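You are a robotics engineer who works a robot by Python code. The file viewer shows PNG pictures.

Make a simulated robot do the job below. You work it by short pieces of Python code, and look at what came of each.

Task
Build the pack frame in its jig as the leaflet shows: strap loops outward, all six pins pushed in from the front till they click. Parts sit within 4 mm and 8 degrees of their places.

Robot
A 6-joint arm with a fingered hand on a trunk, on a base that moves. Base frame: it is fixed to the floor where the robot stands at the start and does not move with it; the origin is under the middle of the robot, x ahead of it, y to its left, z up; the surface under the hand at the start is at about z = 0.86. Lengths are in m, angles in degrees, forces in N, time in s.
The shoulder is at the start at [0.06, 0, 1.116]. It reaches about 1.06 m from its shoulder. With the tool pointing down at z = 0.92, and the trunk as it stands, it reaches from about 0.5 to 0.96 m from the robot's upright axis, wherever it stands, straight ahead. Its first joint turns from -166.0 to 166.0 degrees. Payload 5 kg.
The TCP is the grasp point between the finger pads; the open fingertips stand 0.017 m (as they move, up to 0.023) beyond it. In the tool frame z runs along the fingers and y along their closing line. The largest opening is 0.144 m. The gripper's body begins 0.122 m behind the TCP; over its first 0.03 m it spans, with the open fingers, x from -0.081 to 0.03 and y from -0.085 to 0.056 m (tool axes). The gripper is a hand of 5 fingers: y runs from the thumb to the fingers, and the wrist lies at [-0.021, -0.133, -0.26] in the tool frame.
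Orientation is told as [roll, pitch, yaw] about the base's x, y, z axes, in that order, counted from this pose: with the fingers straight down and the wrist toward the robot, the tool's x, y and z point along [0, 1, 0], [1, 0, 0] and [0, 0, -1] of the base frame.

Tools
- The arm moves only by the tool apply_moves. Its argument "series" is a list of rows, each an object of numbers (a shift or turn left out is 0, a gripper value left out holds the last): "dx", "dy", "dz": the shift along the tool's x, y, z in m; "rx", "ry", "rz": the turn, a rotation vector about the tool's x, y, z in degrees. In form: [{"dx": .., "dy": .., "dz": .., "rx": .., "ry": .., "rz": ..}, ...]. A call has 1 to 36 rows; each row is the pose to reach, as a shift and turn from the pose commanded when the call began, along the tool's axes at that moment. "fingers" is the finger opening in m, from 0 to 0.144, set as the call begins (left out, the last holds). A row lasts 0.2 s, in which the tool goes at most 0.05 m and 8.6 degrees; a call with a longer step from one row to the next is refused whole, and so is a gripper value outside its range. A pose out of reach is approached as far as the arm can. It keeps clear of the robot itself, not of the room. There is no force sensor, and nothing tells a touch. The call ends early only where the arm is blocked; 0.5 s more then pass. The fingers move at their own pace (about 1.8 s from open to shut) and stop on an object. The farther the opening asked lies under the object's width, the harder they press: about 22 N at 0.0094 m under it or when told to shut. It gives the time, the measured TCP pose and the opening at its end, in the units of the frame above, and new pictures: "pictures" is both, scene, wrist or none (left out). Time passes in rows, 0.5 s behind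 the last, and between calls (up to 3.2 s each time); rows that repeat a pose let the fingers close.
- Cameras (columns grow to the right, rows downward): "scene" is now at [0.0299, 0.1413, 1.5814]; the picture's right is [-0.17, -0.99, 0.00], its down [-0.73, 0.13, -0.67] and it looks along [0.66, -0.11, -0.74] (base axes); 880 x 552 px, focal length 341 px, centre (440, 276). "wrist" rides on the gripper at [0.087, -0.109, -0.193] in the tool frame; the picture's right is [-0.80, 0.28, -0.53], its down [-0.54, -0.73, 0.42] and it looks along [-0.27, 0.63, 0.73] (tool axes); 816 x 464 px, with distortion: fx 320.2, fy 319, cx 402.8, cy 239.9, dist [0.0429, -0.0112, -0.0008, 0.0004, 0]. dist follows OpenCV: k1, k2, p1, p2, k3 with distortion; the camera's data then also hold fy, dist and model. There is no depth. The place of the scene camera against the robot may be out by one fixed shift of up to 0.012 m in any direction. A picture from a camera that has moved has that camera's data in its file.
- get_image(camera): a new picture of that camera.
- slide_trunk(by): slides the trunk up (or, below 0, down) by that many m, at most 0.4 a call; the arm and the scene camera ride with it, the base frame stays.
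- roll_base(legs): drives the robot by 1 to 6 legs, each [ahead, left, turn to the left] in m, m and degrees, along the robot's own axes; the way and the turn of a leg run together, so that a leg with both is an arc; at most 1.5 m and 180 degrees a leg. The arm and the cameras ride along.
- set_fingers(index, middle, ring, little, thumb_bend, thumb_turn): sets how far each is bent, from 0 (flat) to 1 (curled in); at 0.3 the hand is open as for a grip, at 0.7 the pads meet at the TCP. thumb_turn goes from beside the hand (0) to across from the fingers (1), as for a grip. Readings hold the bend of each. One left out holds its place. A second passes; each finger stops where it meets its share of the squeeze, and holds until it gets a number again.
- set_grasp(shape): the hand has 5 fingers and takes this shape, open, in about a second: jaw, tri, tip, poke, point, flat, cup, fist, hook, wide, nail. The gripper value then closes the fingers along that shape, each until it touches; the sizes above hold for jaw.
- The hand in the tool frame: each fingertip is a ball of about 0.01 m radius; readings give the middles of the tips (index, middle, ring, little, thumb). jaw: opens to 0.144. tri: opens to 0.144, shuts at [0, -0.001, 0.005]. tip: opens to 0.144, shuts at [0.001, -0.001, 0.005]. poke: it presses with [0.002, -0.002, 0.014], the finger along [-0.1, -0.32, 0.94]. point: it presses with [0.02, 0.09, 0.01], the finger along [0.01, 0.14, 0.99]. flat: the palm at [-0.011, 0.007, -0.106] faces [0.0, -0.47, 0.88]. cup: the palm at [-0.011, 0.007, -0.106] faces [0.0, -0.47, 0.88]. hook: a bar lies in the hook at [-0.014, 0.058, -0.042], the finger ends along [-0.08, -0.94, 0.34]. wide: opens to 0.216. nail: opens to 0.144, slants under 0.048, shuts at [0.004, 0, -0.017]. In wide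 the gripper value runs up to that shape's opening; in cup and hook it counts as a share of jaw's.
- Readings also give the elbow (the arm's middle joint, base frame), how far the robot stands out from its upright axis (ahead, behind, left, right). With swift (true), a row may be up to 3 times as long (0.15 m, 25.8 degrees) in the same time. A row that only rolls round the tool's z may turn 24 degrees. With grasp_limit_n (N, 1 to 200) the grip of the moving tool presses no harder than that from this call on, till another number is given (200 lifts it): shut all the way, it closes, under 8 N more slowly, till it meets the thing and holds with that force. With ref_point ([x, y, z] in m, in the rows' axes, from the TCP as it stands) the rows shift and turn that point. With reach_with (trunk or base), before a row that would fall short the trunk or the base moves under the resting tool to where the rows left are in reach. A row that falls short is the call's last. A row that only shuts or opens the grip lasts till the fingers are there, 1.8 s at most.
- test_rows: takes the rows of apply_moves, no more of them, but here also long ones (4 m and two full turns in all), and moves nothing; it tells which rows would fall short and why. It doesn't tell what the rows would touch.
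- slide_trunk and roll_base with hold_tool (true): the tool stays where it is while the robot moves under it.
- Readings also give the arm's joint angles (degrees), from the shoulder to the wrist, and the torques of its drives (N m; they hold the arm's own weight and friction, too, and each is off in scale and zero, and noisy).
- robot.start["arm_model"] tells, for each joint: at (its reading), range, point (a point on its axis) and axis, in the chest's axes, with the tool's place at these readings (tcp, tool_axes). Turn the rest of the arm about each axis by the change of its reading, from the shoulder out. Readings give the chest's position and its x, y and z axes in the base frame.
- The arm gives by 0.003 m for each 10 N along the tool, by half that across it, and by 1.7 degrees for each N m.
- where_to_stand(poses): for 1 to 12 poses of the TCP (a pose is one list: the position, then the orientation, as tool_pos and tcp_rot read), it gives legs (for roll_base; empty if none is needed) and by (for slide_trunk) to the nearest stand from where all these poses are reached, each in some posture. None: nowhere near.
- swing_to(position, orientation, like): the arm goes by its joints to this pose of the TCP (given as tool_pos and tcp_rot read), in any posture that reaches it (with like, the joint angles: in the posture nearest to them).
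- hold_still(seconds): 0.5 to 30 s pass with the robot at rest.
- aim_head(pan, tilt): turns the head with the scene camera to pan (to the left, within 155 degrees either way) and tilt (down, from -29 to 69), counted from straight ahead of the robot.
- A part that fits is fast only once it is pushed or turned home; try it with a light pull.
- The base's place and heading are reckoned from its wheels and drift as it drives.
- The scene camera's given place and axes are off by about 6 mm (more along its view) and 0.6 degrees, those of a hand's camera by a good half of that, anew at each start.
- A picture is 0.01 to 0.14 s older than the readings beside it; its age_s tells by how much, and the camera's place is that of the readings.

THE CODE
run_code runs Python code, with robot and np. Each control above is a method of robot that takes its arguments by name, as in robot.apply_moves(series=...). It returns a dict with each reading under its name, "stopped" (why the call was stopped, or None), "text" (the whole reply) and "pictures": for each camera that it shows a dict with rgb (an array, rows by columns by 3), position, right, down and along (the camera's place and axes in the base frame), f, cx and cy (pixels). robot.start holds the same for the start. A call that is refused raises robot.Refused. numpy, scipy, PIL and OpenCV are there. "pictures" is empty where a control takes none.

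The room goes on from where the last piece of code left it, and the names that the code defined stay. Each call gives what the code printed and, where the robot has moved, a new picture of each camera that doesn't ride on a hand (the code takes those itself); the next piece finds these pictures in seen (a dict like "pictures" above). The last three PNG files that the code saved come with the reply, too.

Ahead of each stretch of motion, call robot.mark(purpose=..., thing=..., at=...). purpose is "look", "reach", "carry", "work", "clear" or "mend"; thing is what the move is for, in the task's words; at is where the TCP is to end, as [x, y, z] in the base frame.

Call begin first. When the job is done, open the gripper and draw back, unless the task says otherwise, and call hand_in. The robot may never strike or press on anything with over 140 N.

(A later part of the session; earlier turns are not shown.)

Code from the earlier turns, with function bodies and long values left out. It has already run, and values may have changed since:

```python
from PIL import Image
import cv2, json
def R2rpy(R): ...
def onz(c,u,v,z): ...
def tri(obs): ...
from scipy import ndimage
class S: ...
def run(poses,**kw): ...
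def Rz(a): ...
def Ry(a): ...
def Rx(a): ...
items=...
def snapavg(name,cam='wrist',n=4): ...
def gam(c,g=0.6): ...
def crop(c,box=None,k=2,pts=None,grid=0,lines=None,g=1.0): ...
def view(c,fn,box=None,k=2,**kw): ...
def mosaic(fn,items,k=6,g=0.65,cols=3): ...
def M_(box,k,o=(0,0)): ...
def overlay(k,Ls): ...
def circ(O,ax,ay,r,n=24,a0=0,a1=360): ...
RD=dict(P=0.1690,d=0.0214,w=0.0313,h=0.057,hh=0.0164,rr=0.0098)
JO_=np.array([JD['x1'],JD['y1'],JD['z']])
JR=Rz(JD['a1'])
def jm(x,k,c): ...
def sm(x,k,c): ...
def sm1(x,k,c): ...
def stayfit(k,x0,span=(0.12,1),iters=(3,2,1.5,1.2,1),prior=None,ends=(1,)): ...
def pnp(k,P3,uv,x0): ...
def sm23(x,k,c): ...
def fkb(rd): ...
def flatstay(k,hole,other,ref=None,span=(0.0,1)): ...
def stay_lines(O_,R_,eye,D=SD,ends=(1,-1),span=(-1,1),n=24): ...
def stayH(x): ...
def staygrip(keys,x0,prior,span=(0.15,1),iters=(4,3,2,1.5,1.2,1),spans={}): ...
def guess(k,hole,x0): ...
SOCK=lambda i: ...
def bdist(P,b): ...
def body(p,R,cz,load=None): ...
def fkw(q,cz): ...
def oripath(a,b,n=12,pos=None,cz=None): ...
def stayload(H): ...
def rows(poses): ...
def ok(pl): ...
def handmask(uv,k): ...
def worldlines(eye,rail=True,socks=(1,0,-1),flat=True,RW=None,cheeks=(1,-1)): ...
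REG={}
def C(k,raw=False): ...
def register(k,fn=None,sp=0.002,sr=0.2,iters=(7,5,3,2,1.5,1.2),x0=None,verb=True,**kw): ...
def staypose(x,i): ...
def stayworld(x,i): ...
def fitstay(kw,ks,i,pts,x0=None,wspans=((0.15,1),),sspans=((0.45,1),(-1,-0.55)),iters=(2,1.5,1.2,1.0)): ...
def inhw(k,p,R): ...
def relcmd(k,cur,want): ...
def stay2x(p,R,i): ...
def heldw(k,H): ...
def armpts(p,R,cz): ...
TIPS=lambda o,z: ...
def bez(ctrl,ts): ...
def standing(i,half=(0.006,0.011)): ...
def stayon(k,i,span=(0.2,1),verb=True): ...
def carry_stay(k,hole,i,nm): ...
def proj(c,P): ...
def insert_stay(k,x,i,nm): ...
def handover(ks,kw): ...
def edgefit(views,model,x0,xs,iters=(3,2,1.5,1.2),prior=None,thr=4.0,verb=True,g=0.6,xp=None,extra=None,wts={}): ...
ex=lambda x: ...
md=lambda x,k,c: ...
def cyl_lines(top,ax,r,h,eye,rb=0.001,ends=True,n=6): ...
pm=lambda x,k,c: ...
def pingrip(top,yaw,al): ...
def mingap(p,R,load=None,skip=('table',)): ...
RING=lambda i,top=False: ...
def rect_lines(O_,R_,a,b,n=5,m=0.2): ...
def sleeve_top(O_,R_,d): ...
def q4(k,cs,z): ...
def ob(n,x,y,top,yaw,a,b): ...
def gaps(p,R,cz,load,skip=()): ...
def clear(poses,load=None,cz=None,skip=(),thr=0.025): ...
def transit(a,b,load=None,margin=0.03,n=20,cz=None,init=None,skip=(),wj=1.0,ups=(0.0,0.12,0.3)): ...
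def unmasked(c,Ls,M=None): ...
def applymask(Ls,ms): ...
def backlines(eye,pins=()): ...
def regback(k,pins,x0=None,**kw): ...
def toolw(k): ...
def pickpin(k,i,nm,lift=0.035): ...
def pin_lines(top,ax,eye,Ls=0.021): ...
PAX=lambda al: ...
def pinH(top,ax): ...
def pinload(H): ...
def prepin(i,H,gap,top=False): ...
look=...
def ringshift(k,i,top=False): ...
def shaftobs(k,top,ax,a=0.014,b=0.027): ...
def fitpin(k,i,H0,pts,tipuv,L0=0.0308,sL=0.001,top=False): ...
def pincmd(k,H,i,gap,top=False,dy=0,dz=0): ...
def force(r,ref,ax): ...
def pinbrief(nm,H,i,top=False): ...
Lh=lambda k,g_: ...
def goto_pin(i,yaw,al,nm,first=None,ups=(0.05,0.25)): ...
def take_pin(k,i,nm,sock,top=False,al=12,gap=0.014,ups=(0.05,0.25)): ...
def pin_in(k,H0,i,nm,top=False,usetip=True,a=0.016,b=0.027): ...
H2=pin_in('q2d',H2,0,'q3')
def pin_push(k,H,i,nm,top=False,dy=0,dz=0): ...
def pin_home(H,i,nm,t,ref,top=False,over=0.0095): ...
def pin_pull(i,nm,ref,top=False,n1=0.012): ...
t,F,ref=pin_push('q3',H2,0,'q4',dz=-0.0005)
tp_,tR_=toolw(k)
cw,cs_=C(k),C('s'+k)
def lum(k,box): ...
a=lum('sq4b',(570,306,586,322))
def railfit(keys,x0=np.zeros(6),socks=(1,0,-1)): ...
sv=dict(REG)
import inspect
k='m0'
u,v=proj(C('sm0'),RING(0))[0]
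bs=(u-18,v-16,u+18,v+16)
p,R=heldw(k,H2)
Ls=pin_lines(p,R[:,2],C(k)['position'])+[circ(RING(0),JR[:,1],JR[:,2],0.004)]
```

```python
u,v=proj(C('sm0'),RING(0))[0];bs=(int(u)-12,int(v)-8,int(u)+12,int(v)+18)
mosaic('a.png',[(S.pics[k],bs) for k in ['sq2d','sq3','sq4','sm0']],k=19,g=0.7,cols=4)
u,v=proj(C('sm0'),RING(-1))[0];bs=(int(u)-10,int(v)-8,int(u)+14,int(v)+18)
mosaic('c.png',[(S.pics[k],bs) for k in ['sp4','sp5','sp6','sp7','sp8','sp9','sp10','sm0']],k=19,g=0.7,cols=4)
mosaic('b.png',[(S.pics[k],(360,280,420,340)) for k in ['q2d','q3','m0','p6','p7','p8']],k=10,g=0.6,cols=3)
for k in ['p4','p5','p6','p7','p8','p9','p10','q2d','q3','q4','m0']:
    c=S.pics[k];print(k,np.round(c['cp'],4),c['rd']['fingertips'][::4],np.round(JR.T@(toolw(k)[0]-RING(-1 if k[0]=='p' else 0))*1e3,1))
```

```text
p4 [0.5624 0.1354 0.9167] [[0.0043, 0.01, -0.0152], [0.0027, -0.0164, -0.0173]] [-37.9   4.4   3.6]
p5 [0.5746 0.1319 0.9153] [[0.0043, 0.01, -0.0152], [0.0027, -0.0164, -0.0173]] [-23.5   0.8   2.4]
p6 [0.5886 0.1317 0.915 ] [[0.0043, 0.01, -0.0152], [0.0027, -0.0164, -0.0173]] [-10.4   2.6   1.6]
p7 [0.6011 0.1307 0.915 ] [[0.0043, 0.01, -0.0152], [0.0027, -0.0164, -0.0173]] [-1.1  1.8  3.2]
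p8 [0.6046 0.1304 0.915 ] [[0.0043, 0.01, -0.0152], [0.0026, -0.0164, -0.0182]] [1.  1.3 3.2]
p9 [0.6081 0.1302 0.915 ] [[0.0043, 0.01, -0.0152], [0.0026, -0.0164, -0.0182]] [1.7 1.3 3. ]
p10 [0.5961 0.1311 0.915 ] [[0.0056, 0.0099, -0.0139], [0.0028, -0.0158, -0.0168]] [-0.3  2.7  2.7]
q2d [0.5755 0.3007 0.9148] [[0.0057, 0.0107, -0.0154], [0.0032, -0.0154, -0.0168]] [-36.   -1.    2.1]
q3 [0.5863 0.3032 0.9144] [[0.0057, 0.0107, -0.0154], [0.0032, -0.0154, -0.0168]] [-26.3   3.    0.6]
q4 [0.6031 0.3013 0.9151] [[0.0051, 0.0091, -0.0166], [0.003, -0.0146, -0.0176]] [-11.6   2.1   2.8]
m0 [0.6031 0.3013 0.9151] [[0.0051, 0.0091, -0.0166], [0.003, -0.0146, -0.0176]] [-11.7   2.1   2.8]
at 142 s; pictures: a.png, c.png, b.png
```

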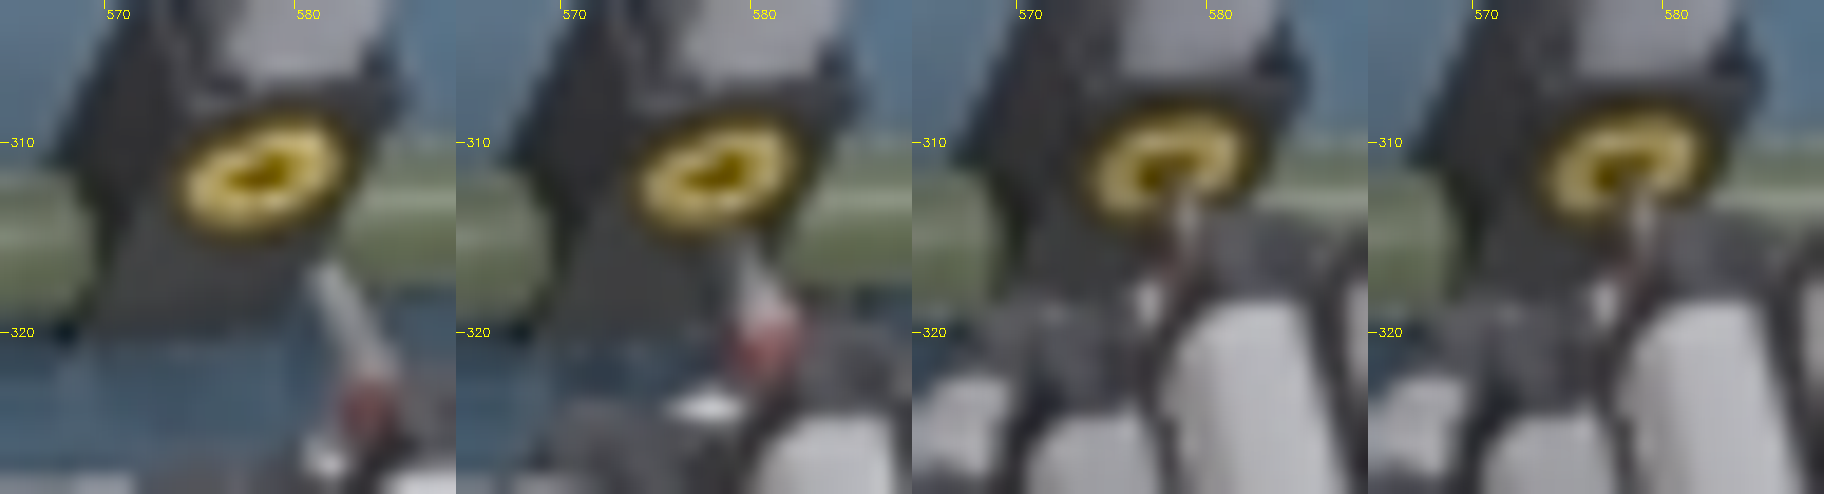

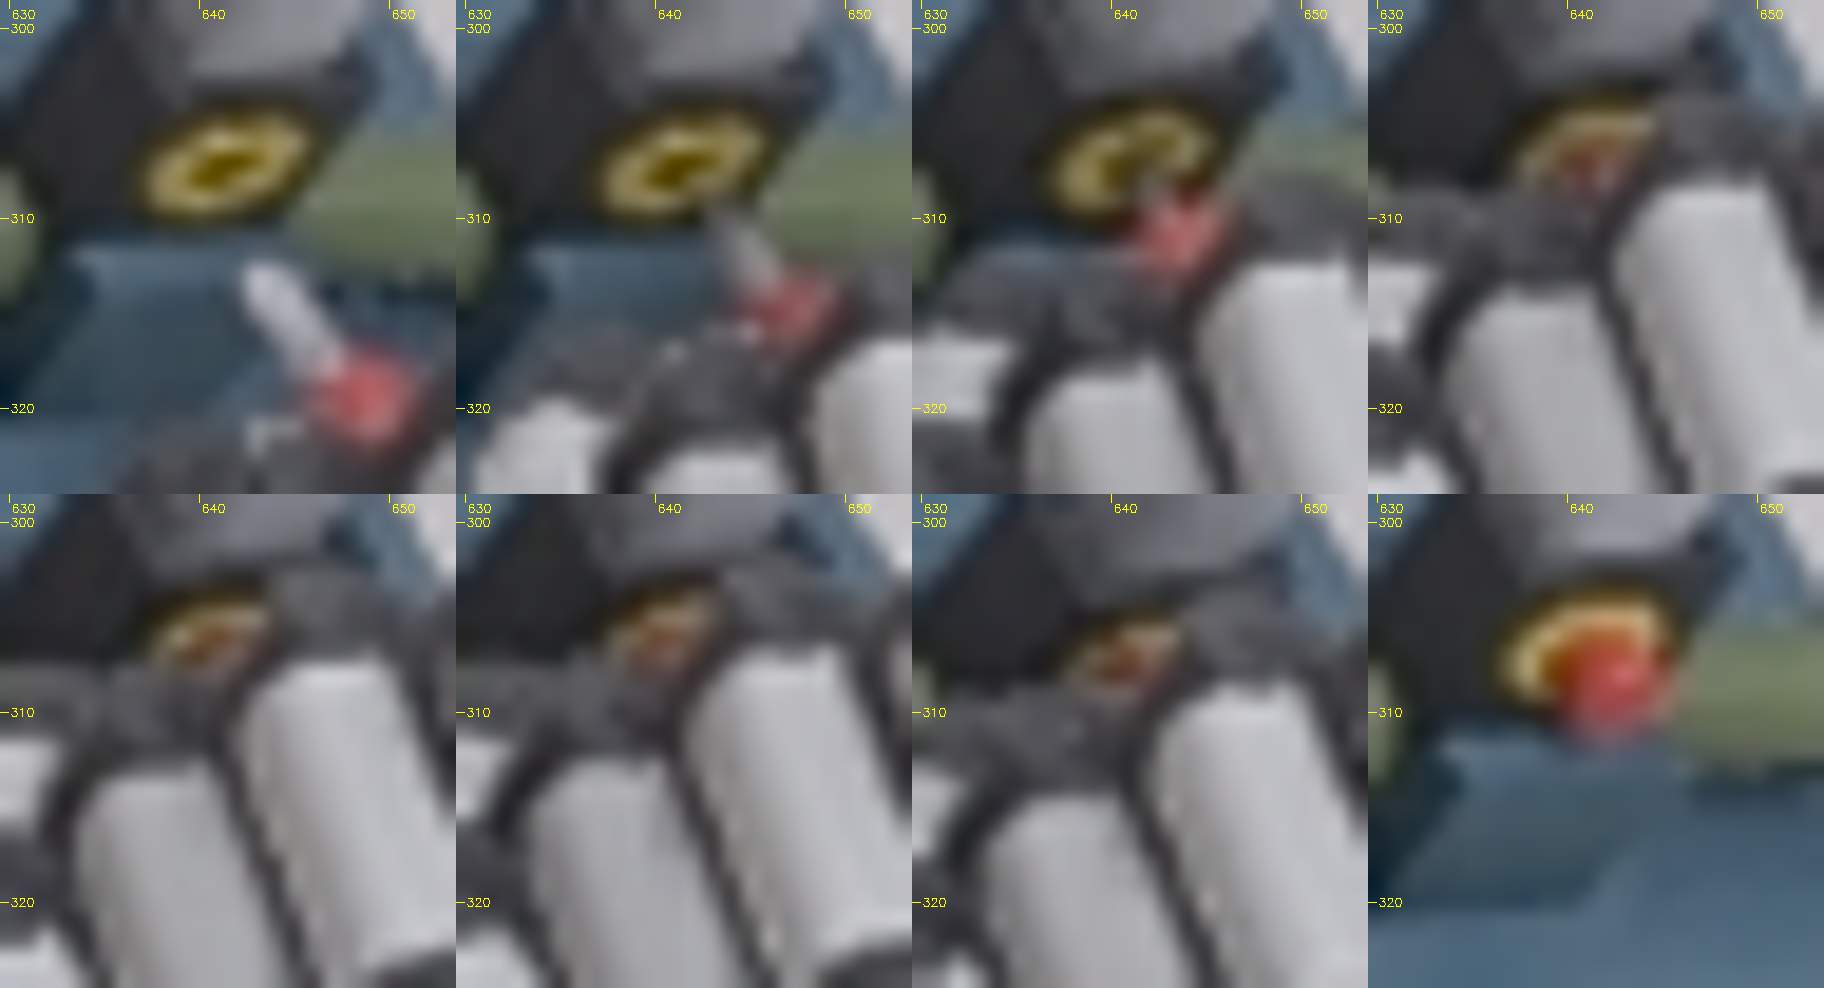

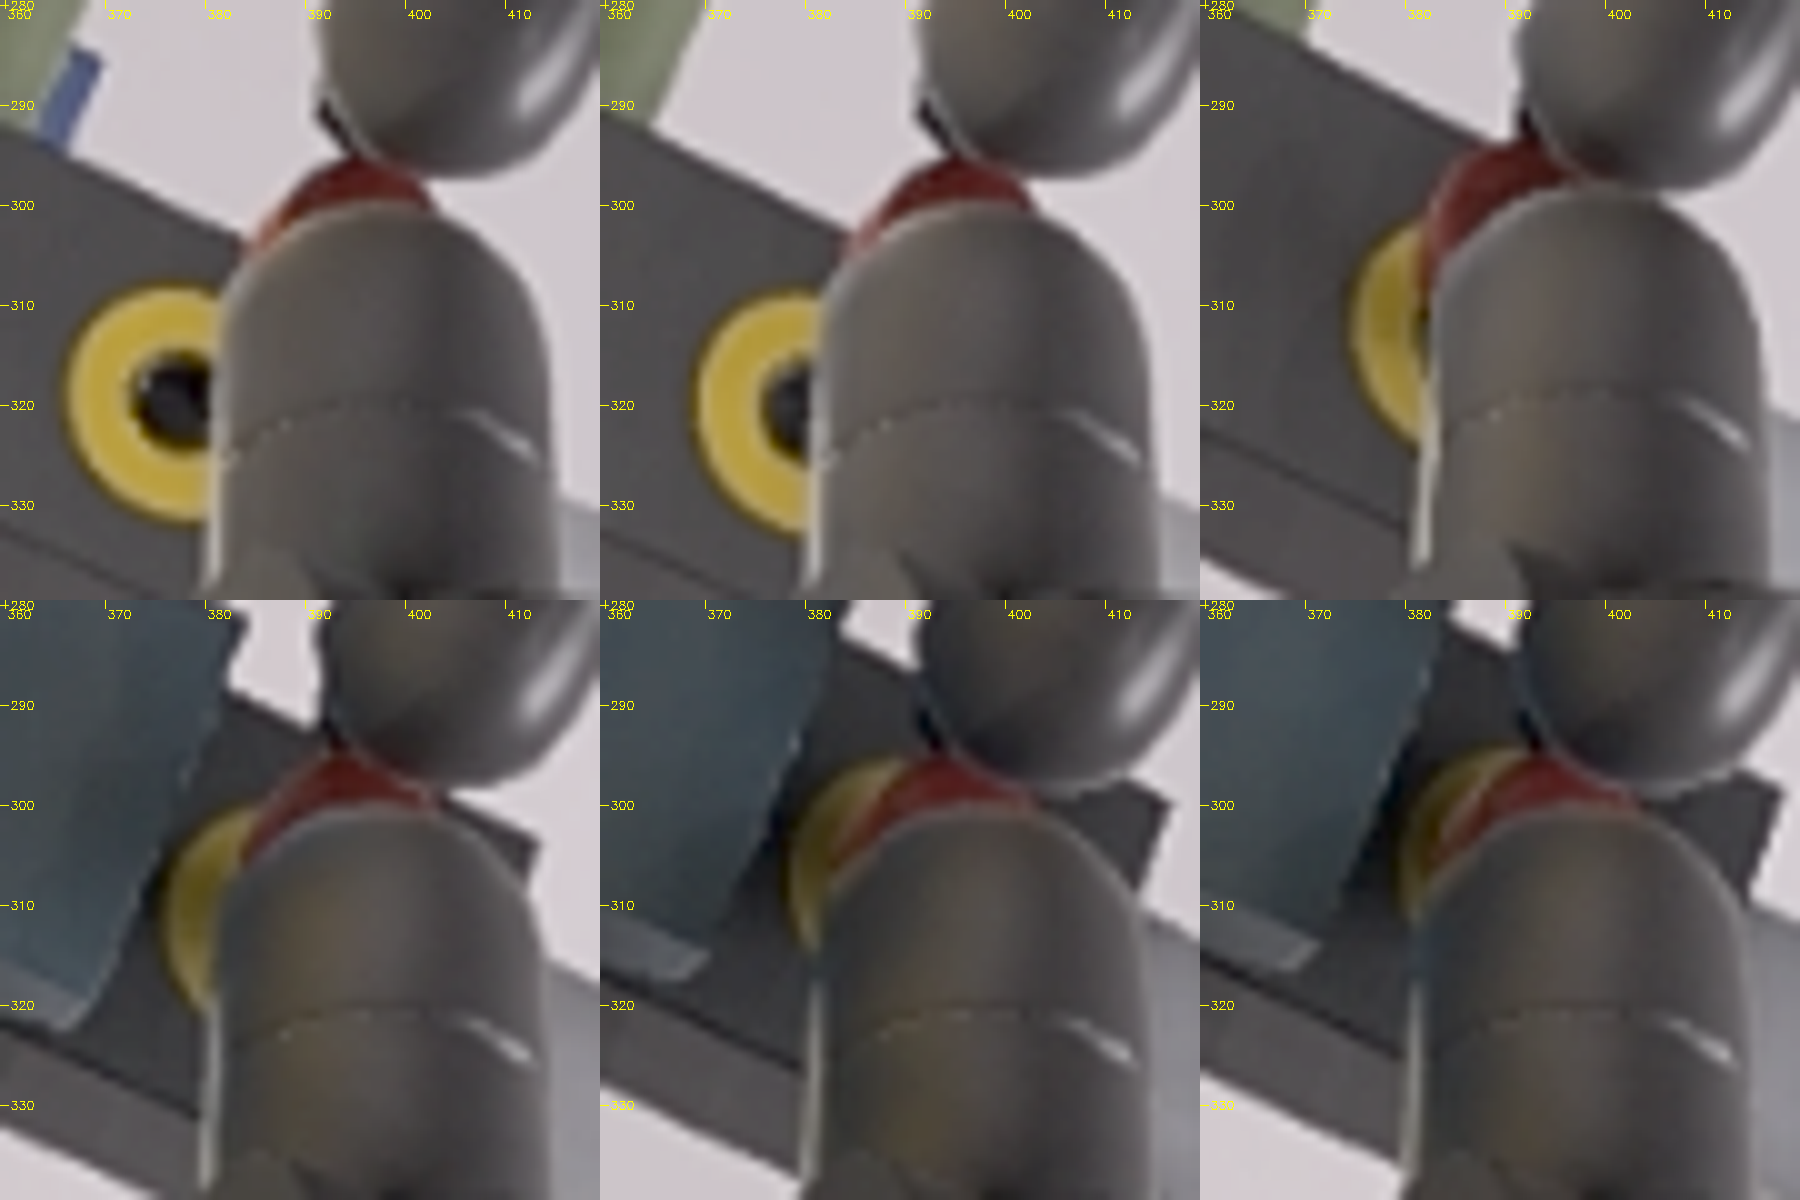

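```python
def big(k,i,w=12,kk=24,g=0.4,top=False):
    u,v=proj(C(k),RING(i,top))[0];bs=(int(u)-w,int(v)-w,int(u)+w,int(v)+w)
    Ls=[circ(RING(i,top),JR[:,1],JR[:,2],0.0043),circ(RING(i,top)+JR[:,0]*0.0058,JR[:,1],JR[:,2],0.0031)]
    return [np.array(crop(S.pics[k],bs,kk,g=g)),np.array(crop(S.pics[k],bs,kk,g=g,**overlay(k,Ls)))]
cols=[np.vstack(big(k,i,kk=19)) for k,i in(('p4',-1),('q2d',0),('q2d',1),('m0',1))]
Image.fromarray(np.hstack(cols)).save('a.png')
view(gam(S.pics['m0'],0.7),'b.png',None,2)
Ls=[]
for i in(1,0,-1):
    p,R=stayworld([0,0,0,0,0,0],i);print(i,p,R)
```

```text
1 [0.636  0.4658 1.0541] [[ 0.     -0.0795 -0.9968]
 [ 0.     -0.9968  0.0795]
 [-1.      0.      0.    ]]
0 [0.6226 0.2973 1.0541] [[ 0.     -0.0795 -0.9968]
 [ 0.     -0.9968  0.0795]
 [-1.      0.      0.    ]]
-1 [0.6092 0.1288 1.0541] [[ 0.     -0.0795 -0.9968]
 [ 0.     -0.9968  0.0795]
 [-1.      0.      0.    ]]
at 142 s; pictures: a.png, b.png
```

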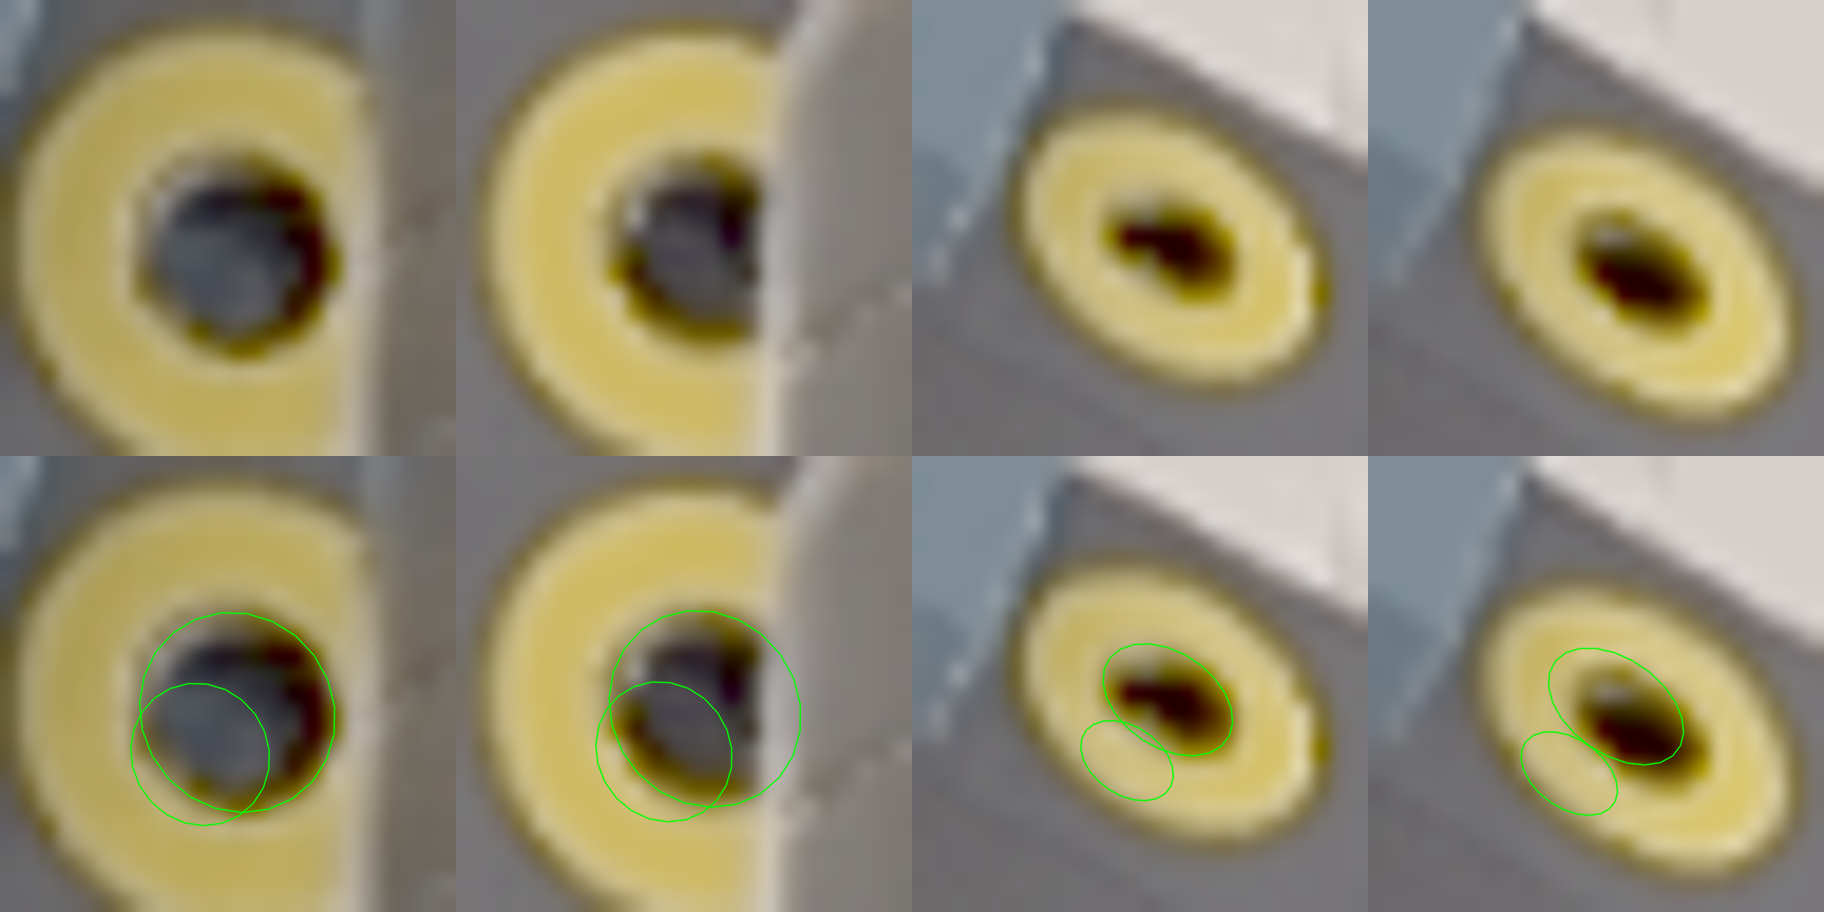

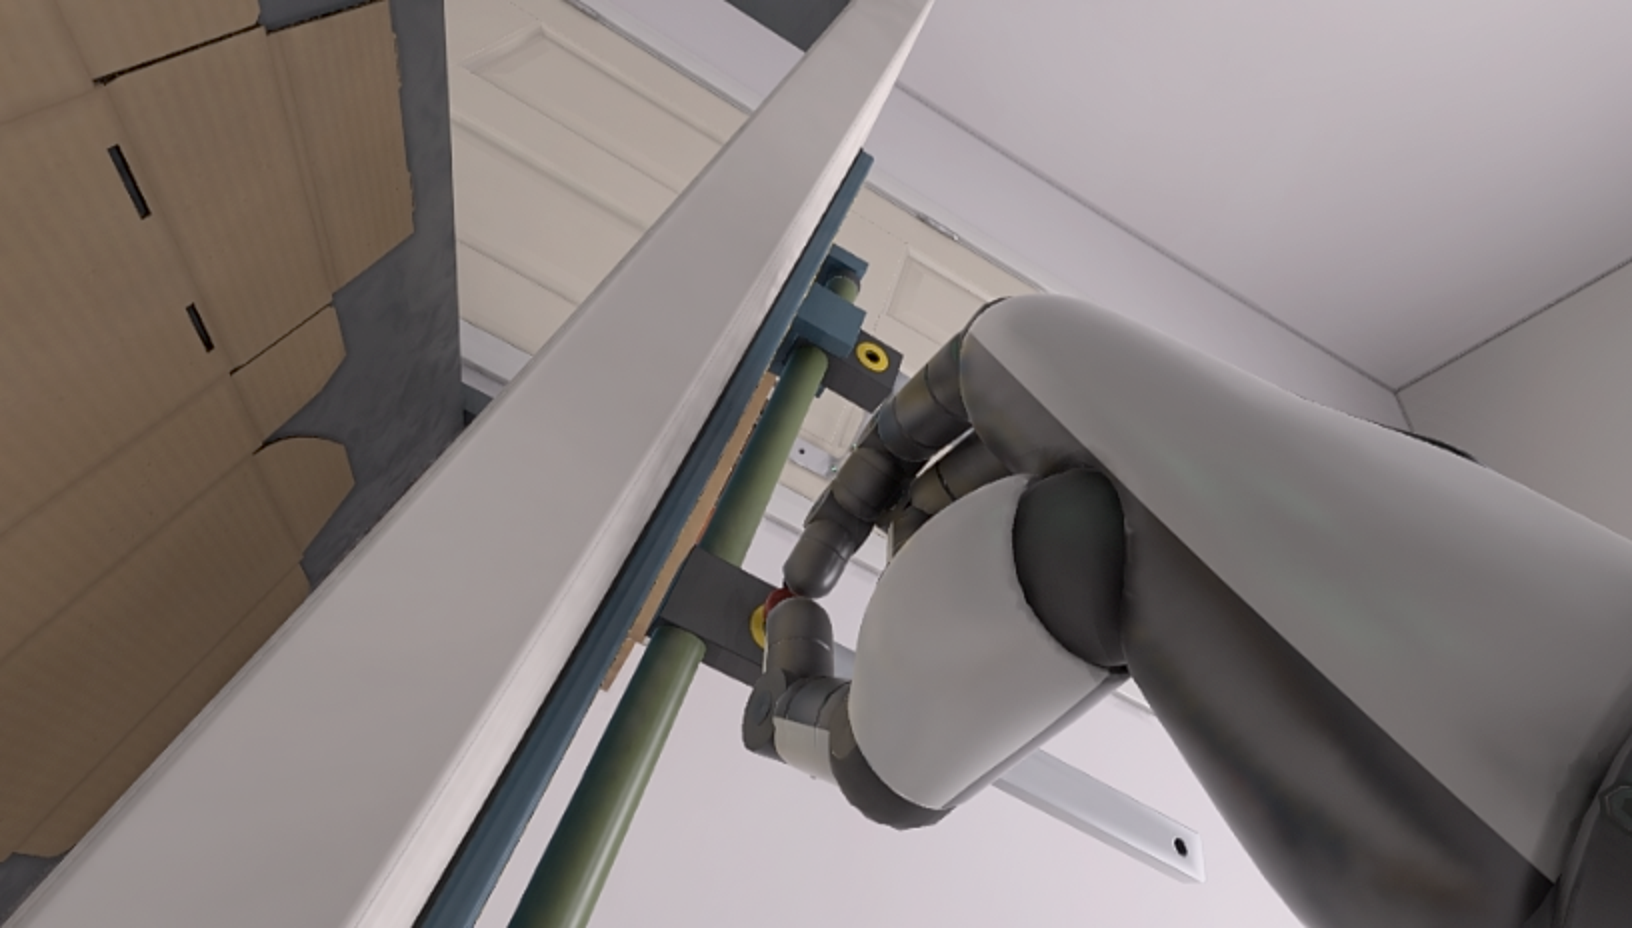

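```python
def darkc(k,uv,r=3):
    im=S.pics[k]['rgb'].astype(float).mean(2);u,v=map(int,np.round(uv))
    for _ in range(3):
        P_=im[v-r:v+r+1,u-r:u+r+1];w=np.clip(np.percentile(P_,60)*0.85-P_,0,None);yy,xx=np.mgrid[-r:r+1,-r:r+1];du,dv=(w*xx).sum()/w.sum(),(w*yy).sum()/w.sum();o=(u+du,v+dv);u,v=map(int,np.round(o))
    return np.array(o)
for kw,ks in(('m0','sm0'),('q3','sq3'),('q2d','sq2d')):
    P_=RING(0,True)+JR[:,0]*0.0058
    a=proj(C(kw),P_)[0];b=proj(C(ks),P_)[0]
    a2=darkc(kw,a,6);b2=darkc(ks,b,2);print(kw,a,a2,b,b2)
    X=tri([(C(kw),*a2),(C(ks),*b2)]);print(X)
    X=X[0] if isinstance(X,tuple) else X
    print('top hole vs nominal',np.round(JR.T@(X-P_)*1e3,1))
items=[]
for i in(1,0,-1):
    P_=RING(i,True)+JR[:,0]*0.0058;u,v=proj(C('sq3'),P_)[0];items.append((S.pics['sq3'],(int(u)-10,int(v)-10,int(u)+10,int(v)+10),overlay('sq3',[circ(P_,JR[:,1],JR[:,2],0.0031)])))
mosaic('a.png',items,k=20,g=1)
```

```text
code107:4: RuntimeWarning: invalid value encountered in scalar divide
  P_=im[v-r:v+r+1,u-r:u+r+1];w=np.clip(np.percentile(P_,60)*0.85-P_,0,None);yy,xx=np.mgrid[-r:r+1,-r:r+1];du,dv=(w*xx).sum()/w.sum(),(w*yy).sum()/w.sum();o=(u+du,v+dv);u,v=map(int,np.round(o))
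Traceback (most recent call last):
  File "code107", line 9, in <module>
    a2=darkc(kw,a,6);b2=darkc(ks,b,2);print(kw,a,a2,b,b2)
  File "code107", line 4, in darkc
    P_=im[v-r:v+r+1,u-r:u+r+1];w=np.clip(np.percentile(P_,60)*0.85-P_,0,None);yy,xx=np.mgrid[-r:r+1,-r:r+1];du,dv=(w*xx).sum()/w.sum(),(w*yy).sum()/w.sum();o=(u+du,v+dv);u,v=map(int,np.round(o))
                                                                                                                                                                          ^^^
ValueError: cannot convert float NaN to integer
at 142 s; pictures: none, as the robot has not moved
```

```python
items=[]
for k in('sq3','sm0'):
  for i in(1,0,-1):
    P_=RING(i,True)+JR[:,0]*0.0058;u,v=proj(C(k),P_)[0];items.append((S.pics[k],(int(u)-10,int(v)-10,int(u)+10,int(v)+10),overlay(k,[circ(P_,JR[:,1],JR[:,2],0.0031)])))
mosaic('a.png',items,k=20,g=1)
items=[]
for k in('q2d','q3','m0'):
    P_=RING(0,True)+JR[:,0]*0.0058;u,v=proj(C(k),P_)[0];print(u,v);items.append((S.pics[k],(int(u)-20,int(v)-20,int(u)+20,int(v)+20),overlay(k,[circ(P_,JR[:,1],JR[:,2],0.0031)])))
mosaic('b.png',items,k=14,g=1)
```

```text
581.8179772555832 419.79046099062236
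588.2111284521806 425.2470829866153
601.2921417888516 420.8691837168012
at 142 s; pictures: a.png, b.png
```

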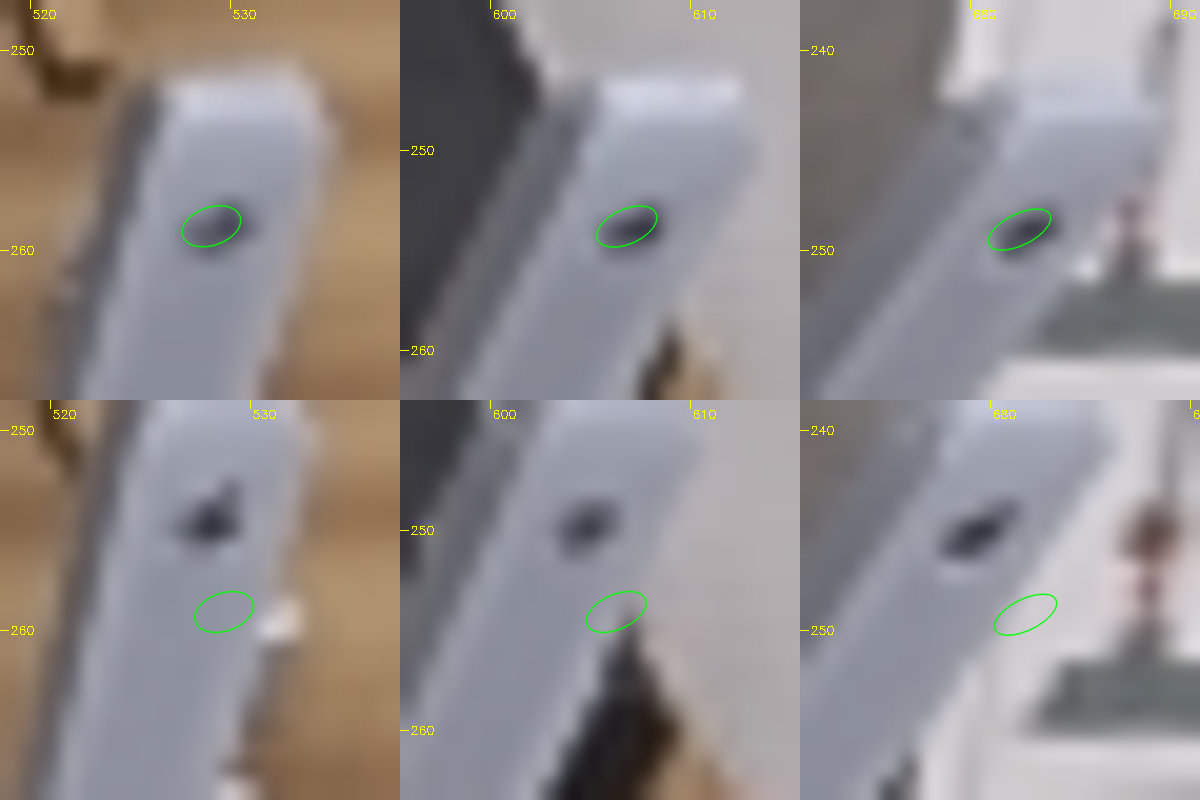

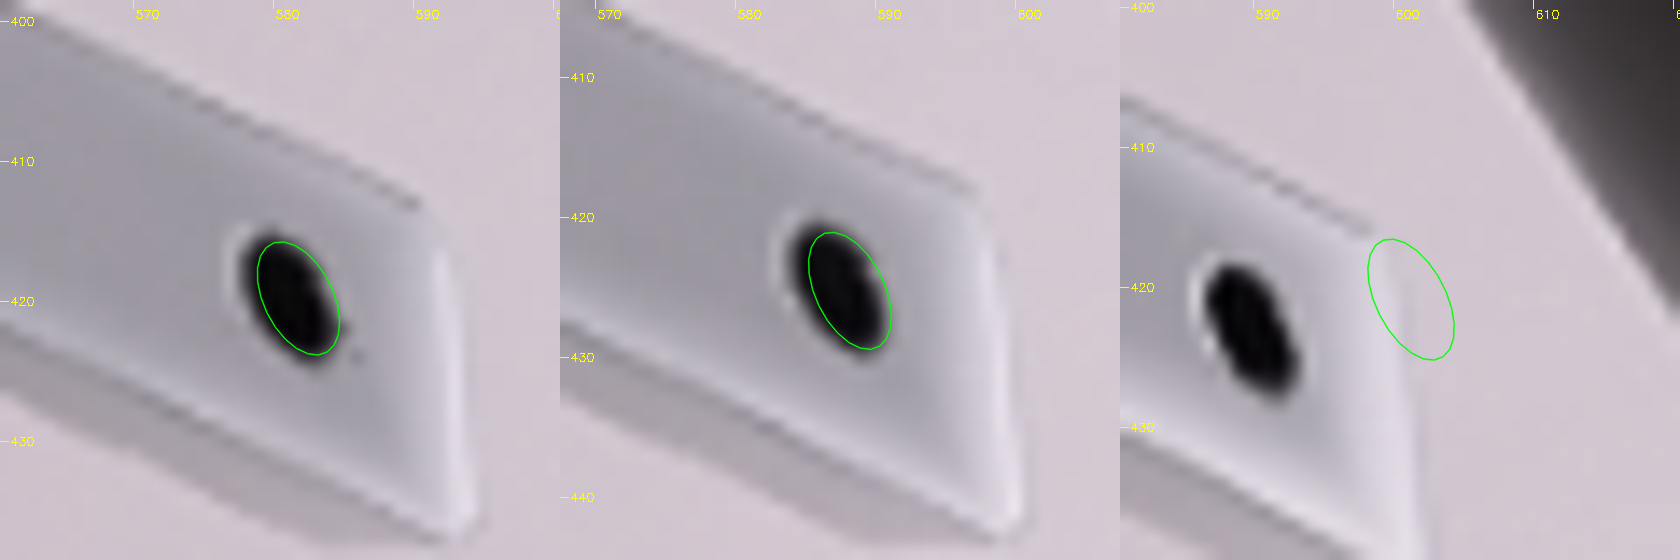

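```python
ax=JR[:,0];p0=S.p.copy()
robot.mark(purpose='mend',thing='pin',at=(p0-ax*0.002+[0,0,0.0035]).tolist())
r=run([(p0-ax*0.0015+[0,0,0.001],S.R),(p0-ax*0.002+[0,0,0.0035],S.R)]);print('F',force(r,ref,ax)[0],r['fingertips'][::4])
look('m1',n=4,ns=6)
def tops(k):
    out=[]
    for i in(1,0,-1):
        P_=RING(i,True)+JR[:,0]*0.0058;uv=proj(C(k),P_)[0];im=S.pics[k]['rgb'].astype(float).mean(2);best=None
        for dx in np.arange(-0.012,0.016,0.001):
            q=proj(C(k),P_+JR[:,0]*dx)[0];v=ndimage.map_coordinates(im,[[q[1]],[q[0]]],order=1)[0]
            if best is None or v<best[0]: best=(v,dx)
        out.append(round(best[1]*1e3))
    return out
def stat(nm,prev):
    print('tcp vs ring',np.round(JR.T@(toolw(nm)[0]-RING(0))*1e3,1),'tops lean',tops('s'+nm),tops('s'+prev))
    u,v=proj(C('sm0'),RING(0))[0];bs=(int(u)-12,int(v)-8,int(u)+12,int(v)+18)
    mosaic('a.png',[(S.pics['s'+k],bs) for k in [prev,nm]],k=19,g=0.7,cols=4)
    mosaic('b.png',[(S.pics[k],(360,280,420,340)) for k in [prev,nm]],k=10,g=0.6,cols=3)
stat('m1','m0')
```

```text
t 143.1 stop None pos [0.6012 0.299  0.9228] rpy [-80.2, 0.1, 86.0] err mm [ 0.1 -2.5  4.2] deg [-0.07  0.3  -0.29] open 0.0013 q [70.6, 49.8, 0.0, 115.1, 42.3, 103.8, 78.0] tq [-1.68, -25.77, -0.01, -6.74, 0.71, 3.72, -0.05]
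F -2.282151512143622 [[0.0054, 0.0084, -0.0159], [0.0031, -0.0141, -0.0181]]
n 158 / 209 inl 0.77 med 0.25  x [ 0.0014  0.0024  0.0031  0.0338 -0.0693 -0.002 ]  sd [0.001  0.0006 0.0005 0.0501 0.139  0.1359]
tcp vs ring [-11.1   2.5   6.2] tops lean [12, -12, 11] [12, -4, 11]
at 143 s; pictures: scene, a.png, b.png
```

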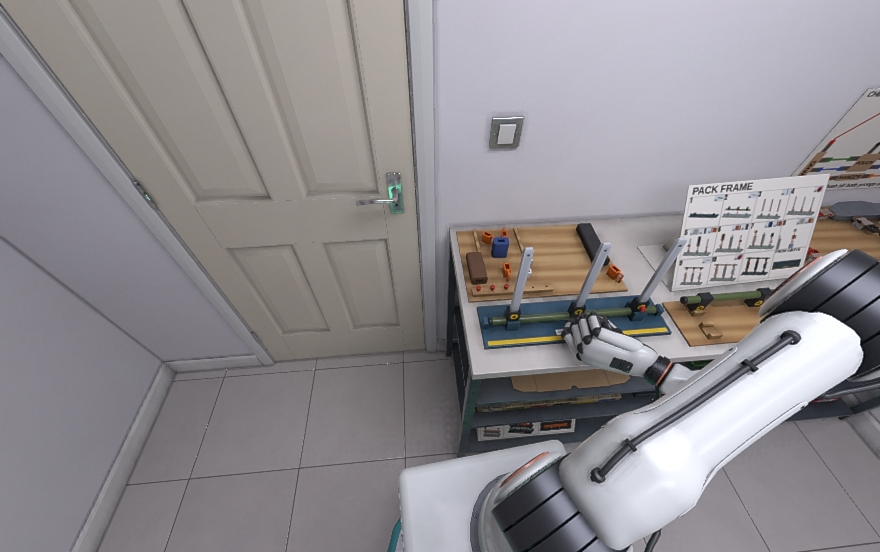

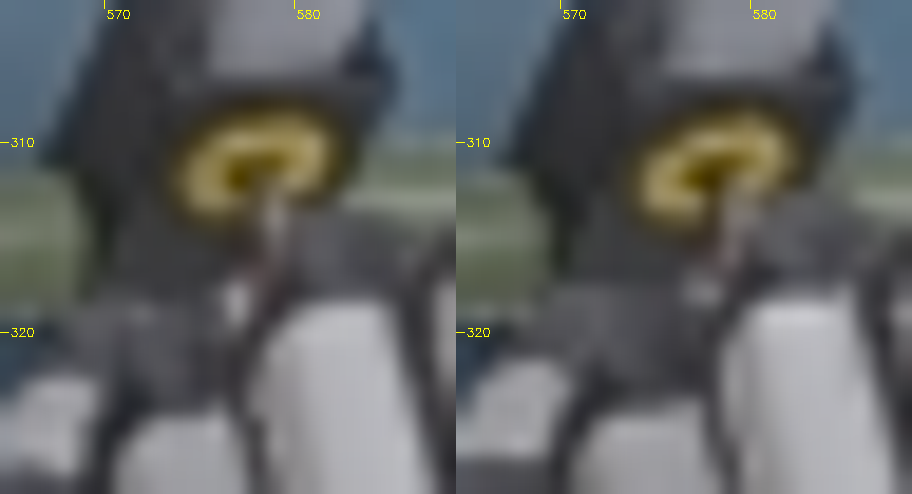

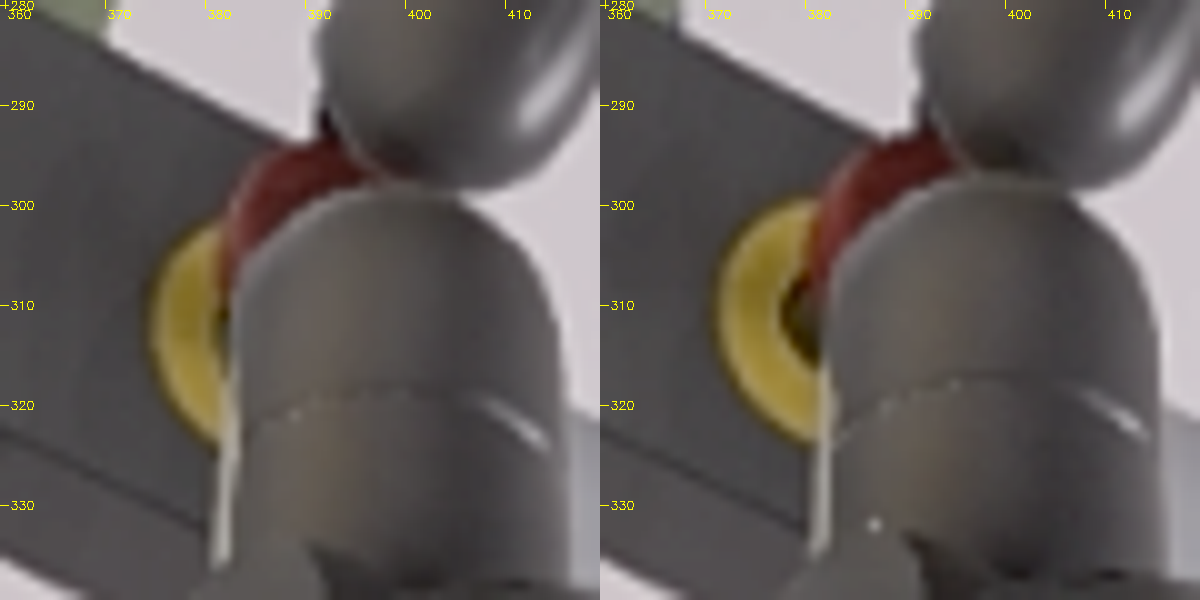

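```python
def redpts(k,box=(372,285,410,318),thr=1.35):
    """sub-pixel outline of the red head where it borders on something that is not the hand"""
    im=S.pics[k]['rgb'].astype(np.float32);f=8
    sub=cv2.resize(im[box[1]:box[3],box[0]:box[2]],None,fx=f,fy=f,interpolation=cv2.INTER_CUBIC)
    return sub
def headfit(k,x0,RW,i=0):
    tp_,tR_=toolw(k);cw=C(k);ft=np.array(S.pics[k]['rd']['fingertips']);yc=(ft[0,1]+ft[4,1])/2+0.0003
    def mk(x): a=np.array([np.tan(np.radians(x[3])),np.tan(np.radians(x[4])),1]);return x[:3],a/np.linalg.norm(a)
    def hl(x): t,a=mk(x);return cyl_lines(tp_+tR_@t,tR_@a,0.0062,0.0102,cw['position'],n=8)
    return hl,mk
for k in('m0','m1'):
    x=railfit([k,'s'+k],x0=np.array([0.0019,-0.0005,0.001,0,2.5,0]))
    O_=JO_+JR@[x[0],x[1],0.0625+x[2]];R_=JR@Rz(x[5])@Ry(x[4])@Rx(x[3]);ring=O_+R_@[-RD['d']/2,0,-RD['hh']]
    print(k,'ring in tool',np.round(inhw(k,ring,R_)[0]*1e3,1),'hole axis in tool',inhw(k,ring,R_)[1][:,0],'ring vs nominal',np.round(JR.T@(ring-RING(0))*1e3,1))
    Ls=[circ(ring,R_[:,1],R_[:,2],RD['rr'])]+cyl_lines(ring-R_[:,0]*0.023,R_[:,0],0.0062,0.0102,C(k)['position'],n=8)+[circ(ring-R_[:,0]*0.023,R_[:,1],R_[:,2],0.0062)]
    globals()['RG'+k]=(ring,R_,Ls)
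mosaic('b.png',[(S.pics[k],(365,282,415,332),overlay(k,globals()['RG'+k][2])) for k in('m0','m1')],k=18,g=0.6)
mosaic('a.png',[(S.pics[k],(365,282,415,332)) for k in('q3','m1')],k=18,g=0.45)
```

```text
n 231 / 301 inl 0.85 med 0.19  x [ 0.0022 -0.0002  0.0014  0.0655  2.742   0.1308]  sd [0.0004 0.0003 0.0004 0.1171 1.3284 0.1105]
m0 ring in tool [-1.6 -0.4 14.2] hole axis in tool [-0.1263 -0.0051  0.9919] ring vs nominal [ 1.4 -0.2  1.9]
n 248 / 313 inl 0.81 med 0.19  x [ 0.0023 -0.0004  0.0016  0.1374  2.7962  0.2794]  sd [0.0004 0.0002 0.0004 0.1291 1.181  0.1076]
m1 ring in tool [ 1.7 -1.  14.3] hole axis in tool [-0.1217 -0.0045  0.9925] ring vs nominal [ 1.5 -0.4  2.1]
at 143 s; pictures: b.png, a.png
```

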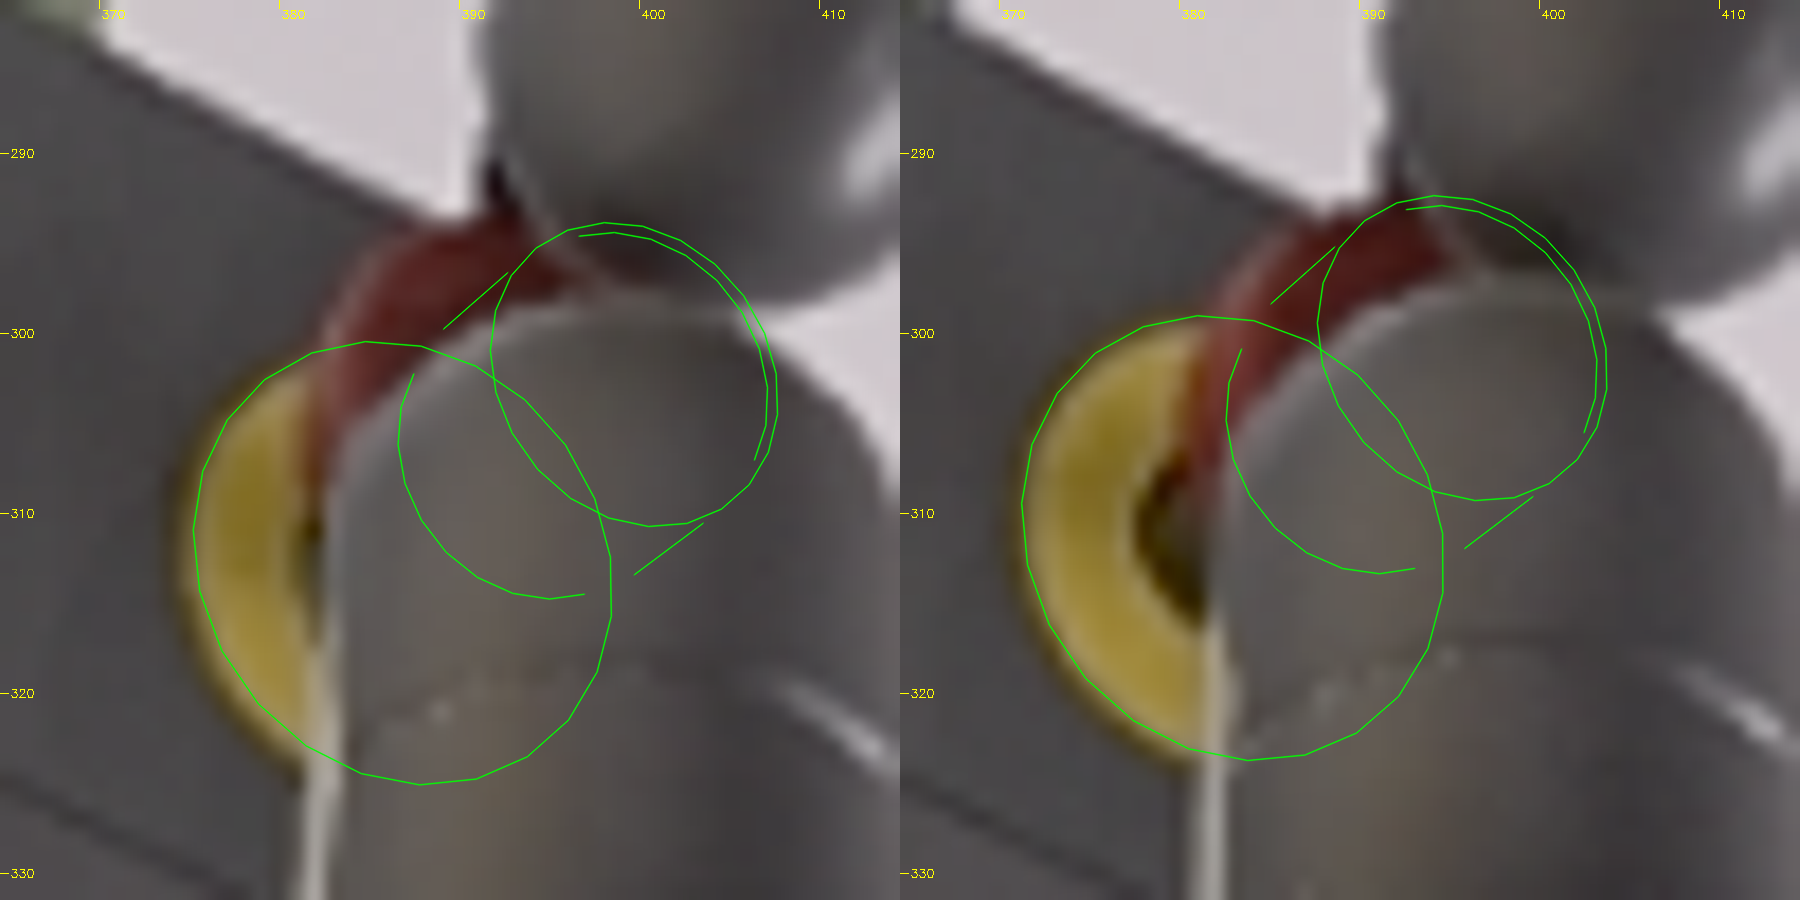

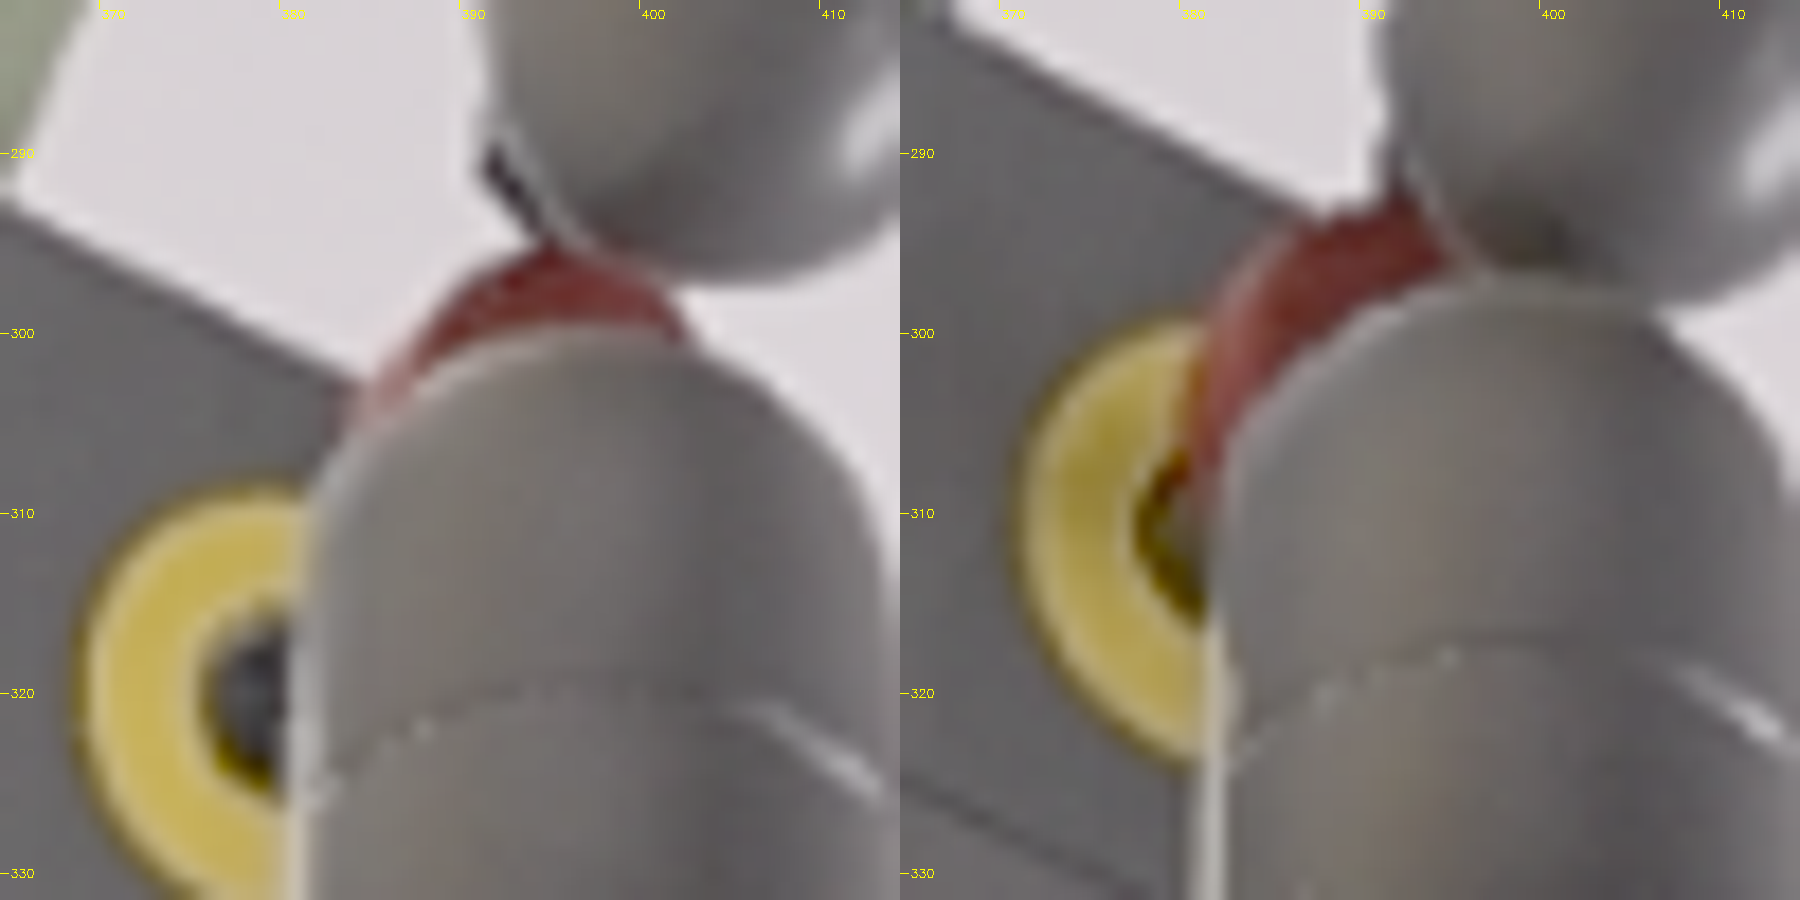

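```python
p0=S.p.copy()
robot.mark(purpose='mend',thing='pin',at=(p0+[0,0,-0.005]).tolist())
r=run([(p0-ax*0.001,S.R),(p0-ax*0.0015+[0,0,-0.002],S.R),(p0-ax*0.0015+[0,0,-0.005],S.R)],fingers=0.02);print('F',force(r,ref,ax)[0],r['fingertips'][::4])
look('m2',n=4,ns=6);stat('m2','m1')
```

```text
t 144.2 stop None pos [0.6007 0.3011 0.9178] rpy [-80.3, 0.0, 86.0] err mm [ 1.1 -0.5  4.2] deg [ 0.02  0.19 -0.29] open 0.0159 q [70.8, 50.6, 0.0, 114.8, 42.2, 103.8, 77.5] tq [-1.82, -26.41, -0.51, -6.17, 0.47, 3.45, 0.08]
F -4.01248317585286 [[0.0042, 0.0189, -0.016], [0.0035, -0.0209, -0.0171]]
n 183 / 199 inl 0.73 med 0.31  x [0.0015 0.0016 0.003  0.159  0.0686 0.0207]  sd [0.0009 0.0006 0.0005 0.0576 0.1394 0.1339]
tcp vs ring [-11.6   2.2   0.9] tops lean [-1, -1, -1] [13, -12, 12]
at 144 s; pictures: scene, a.png, b.png
```

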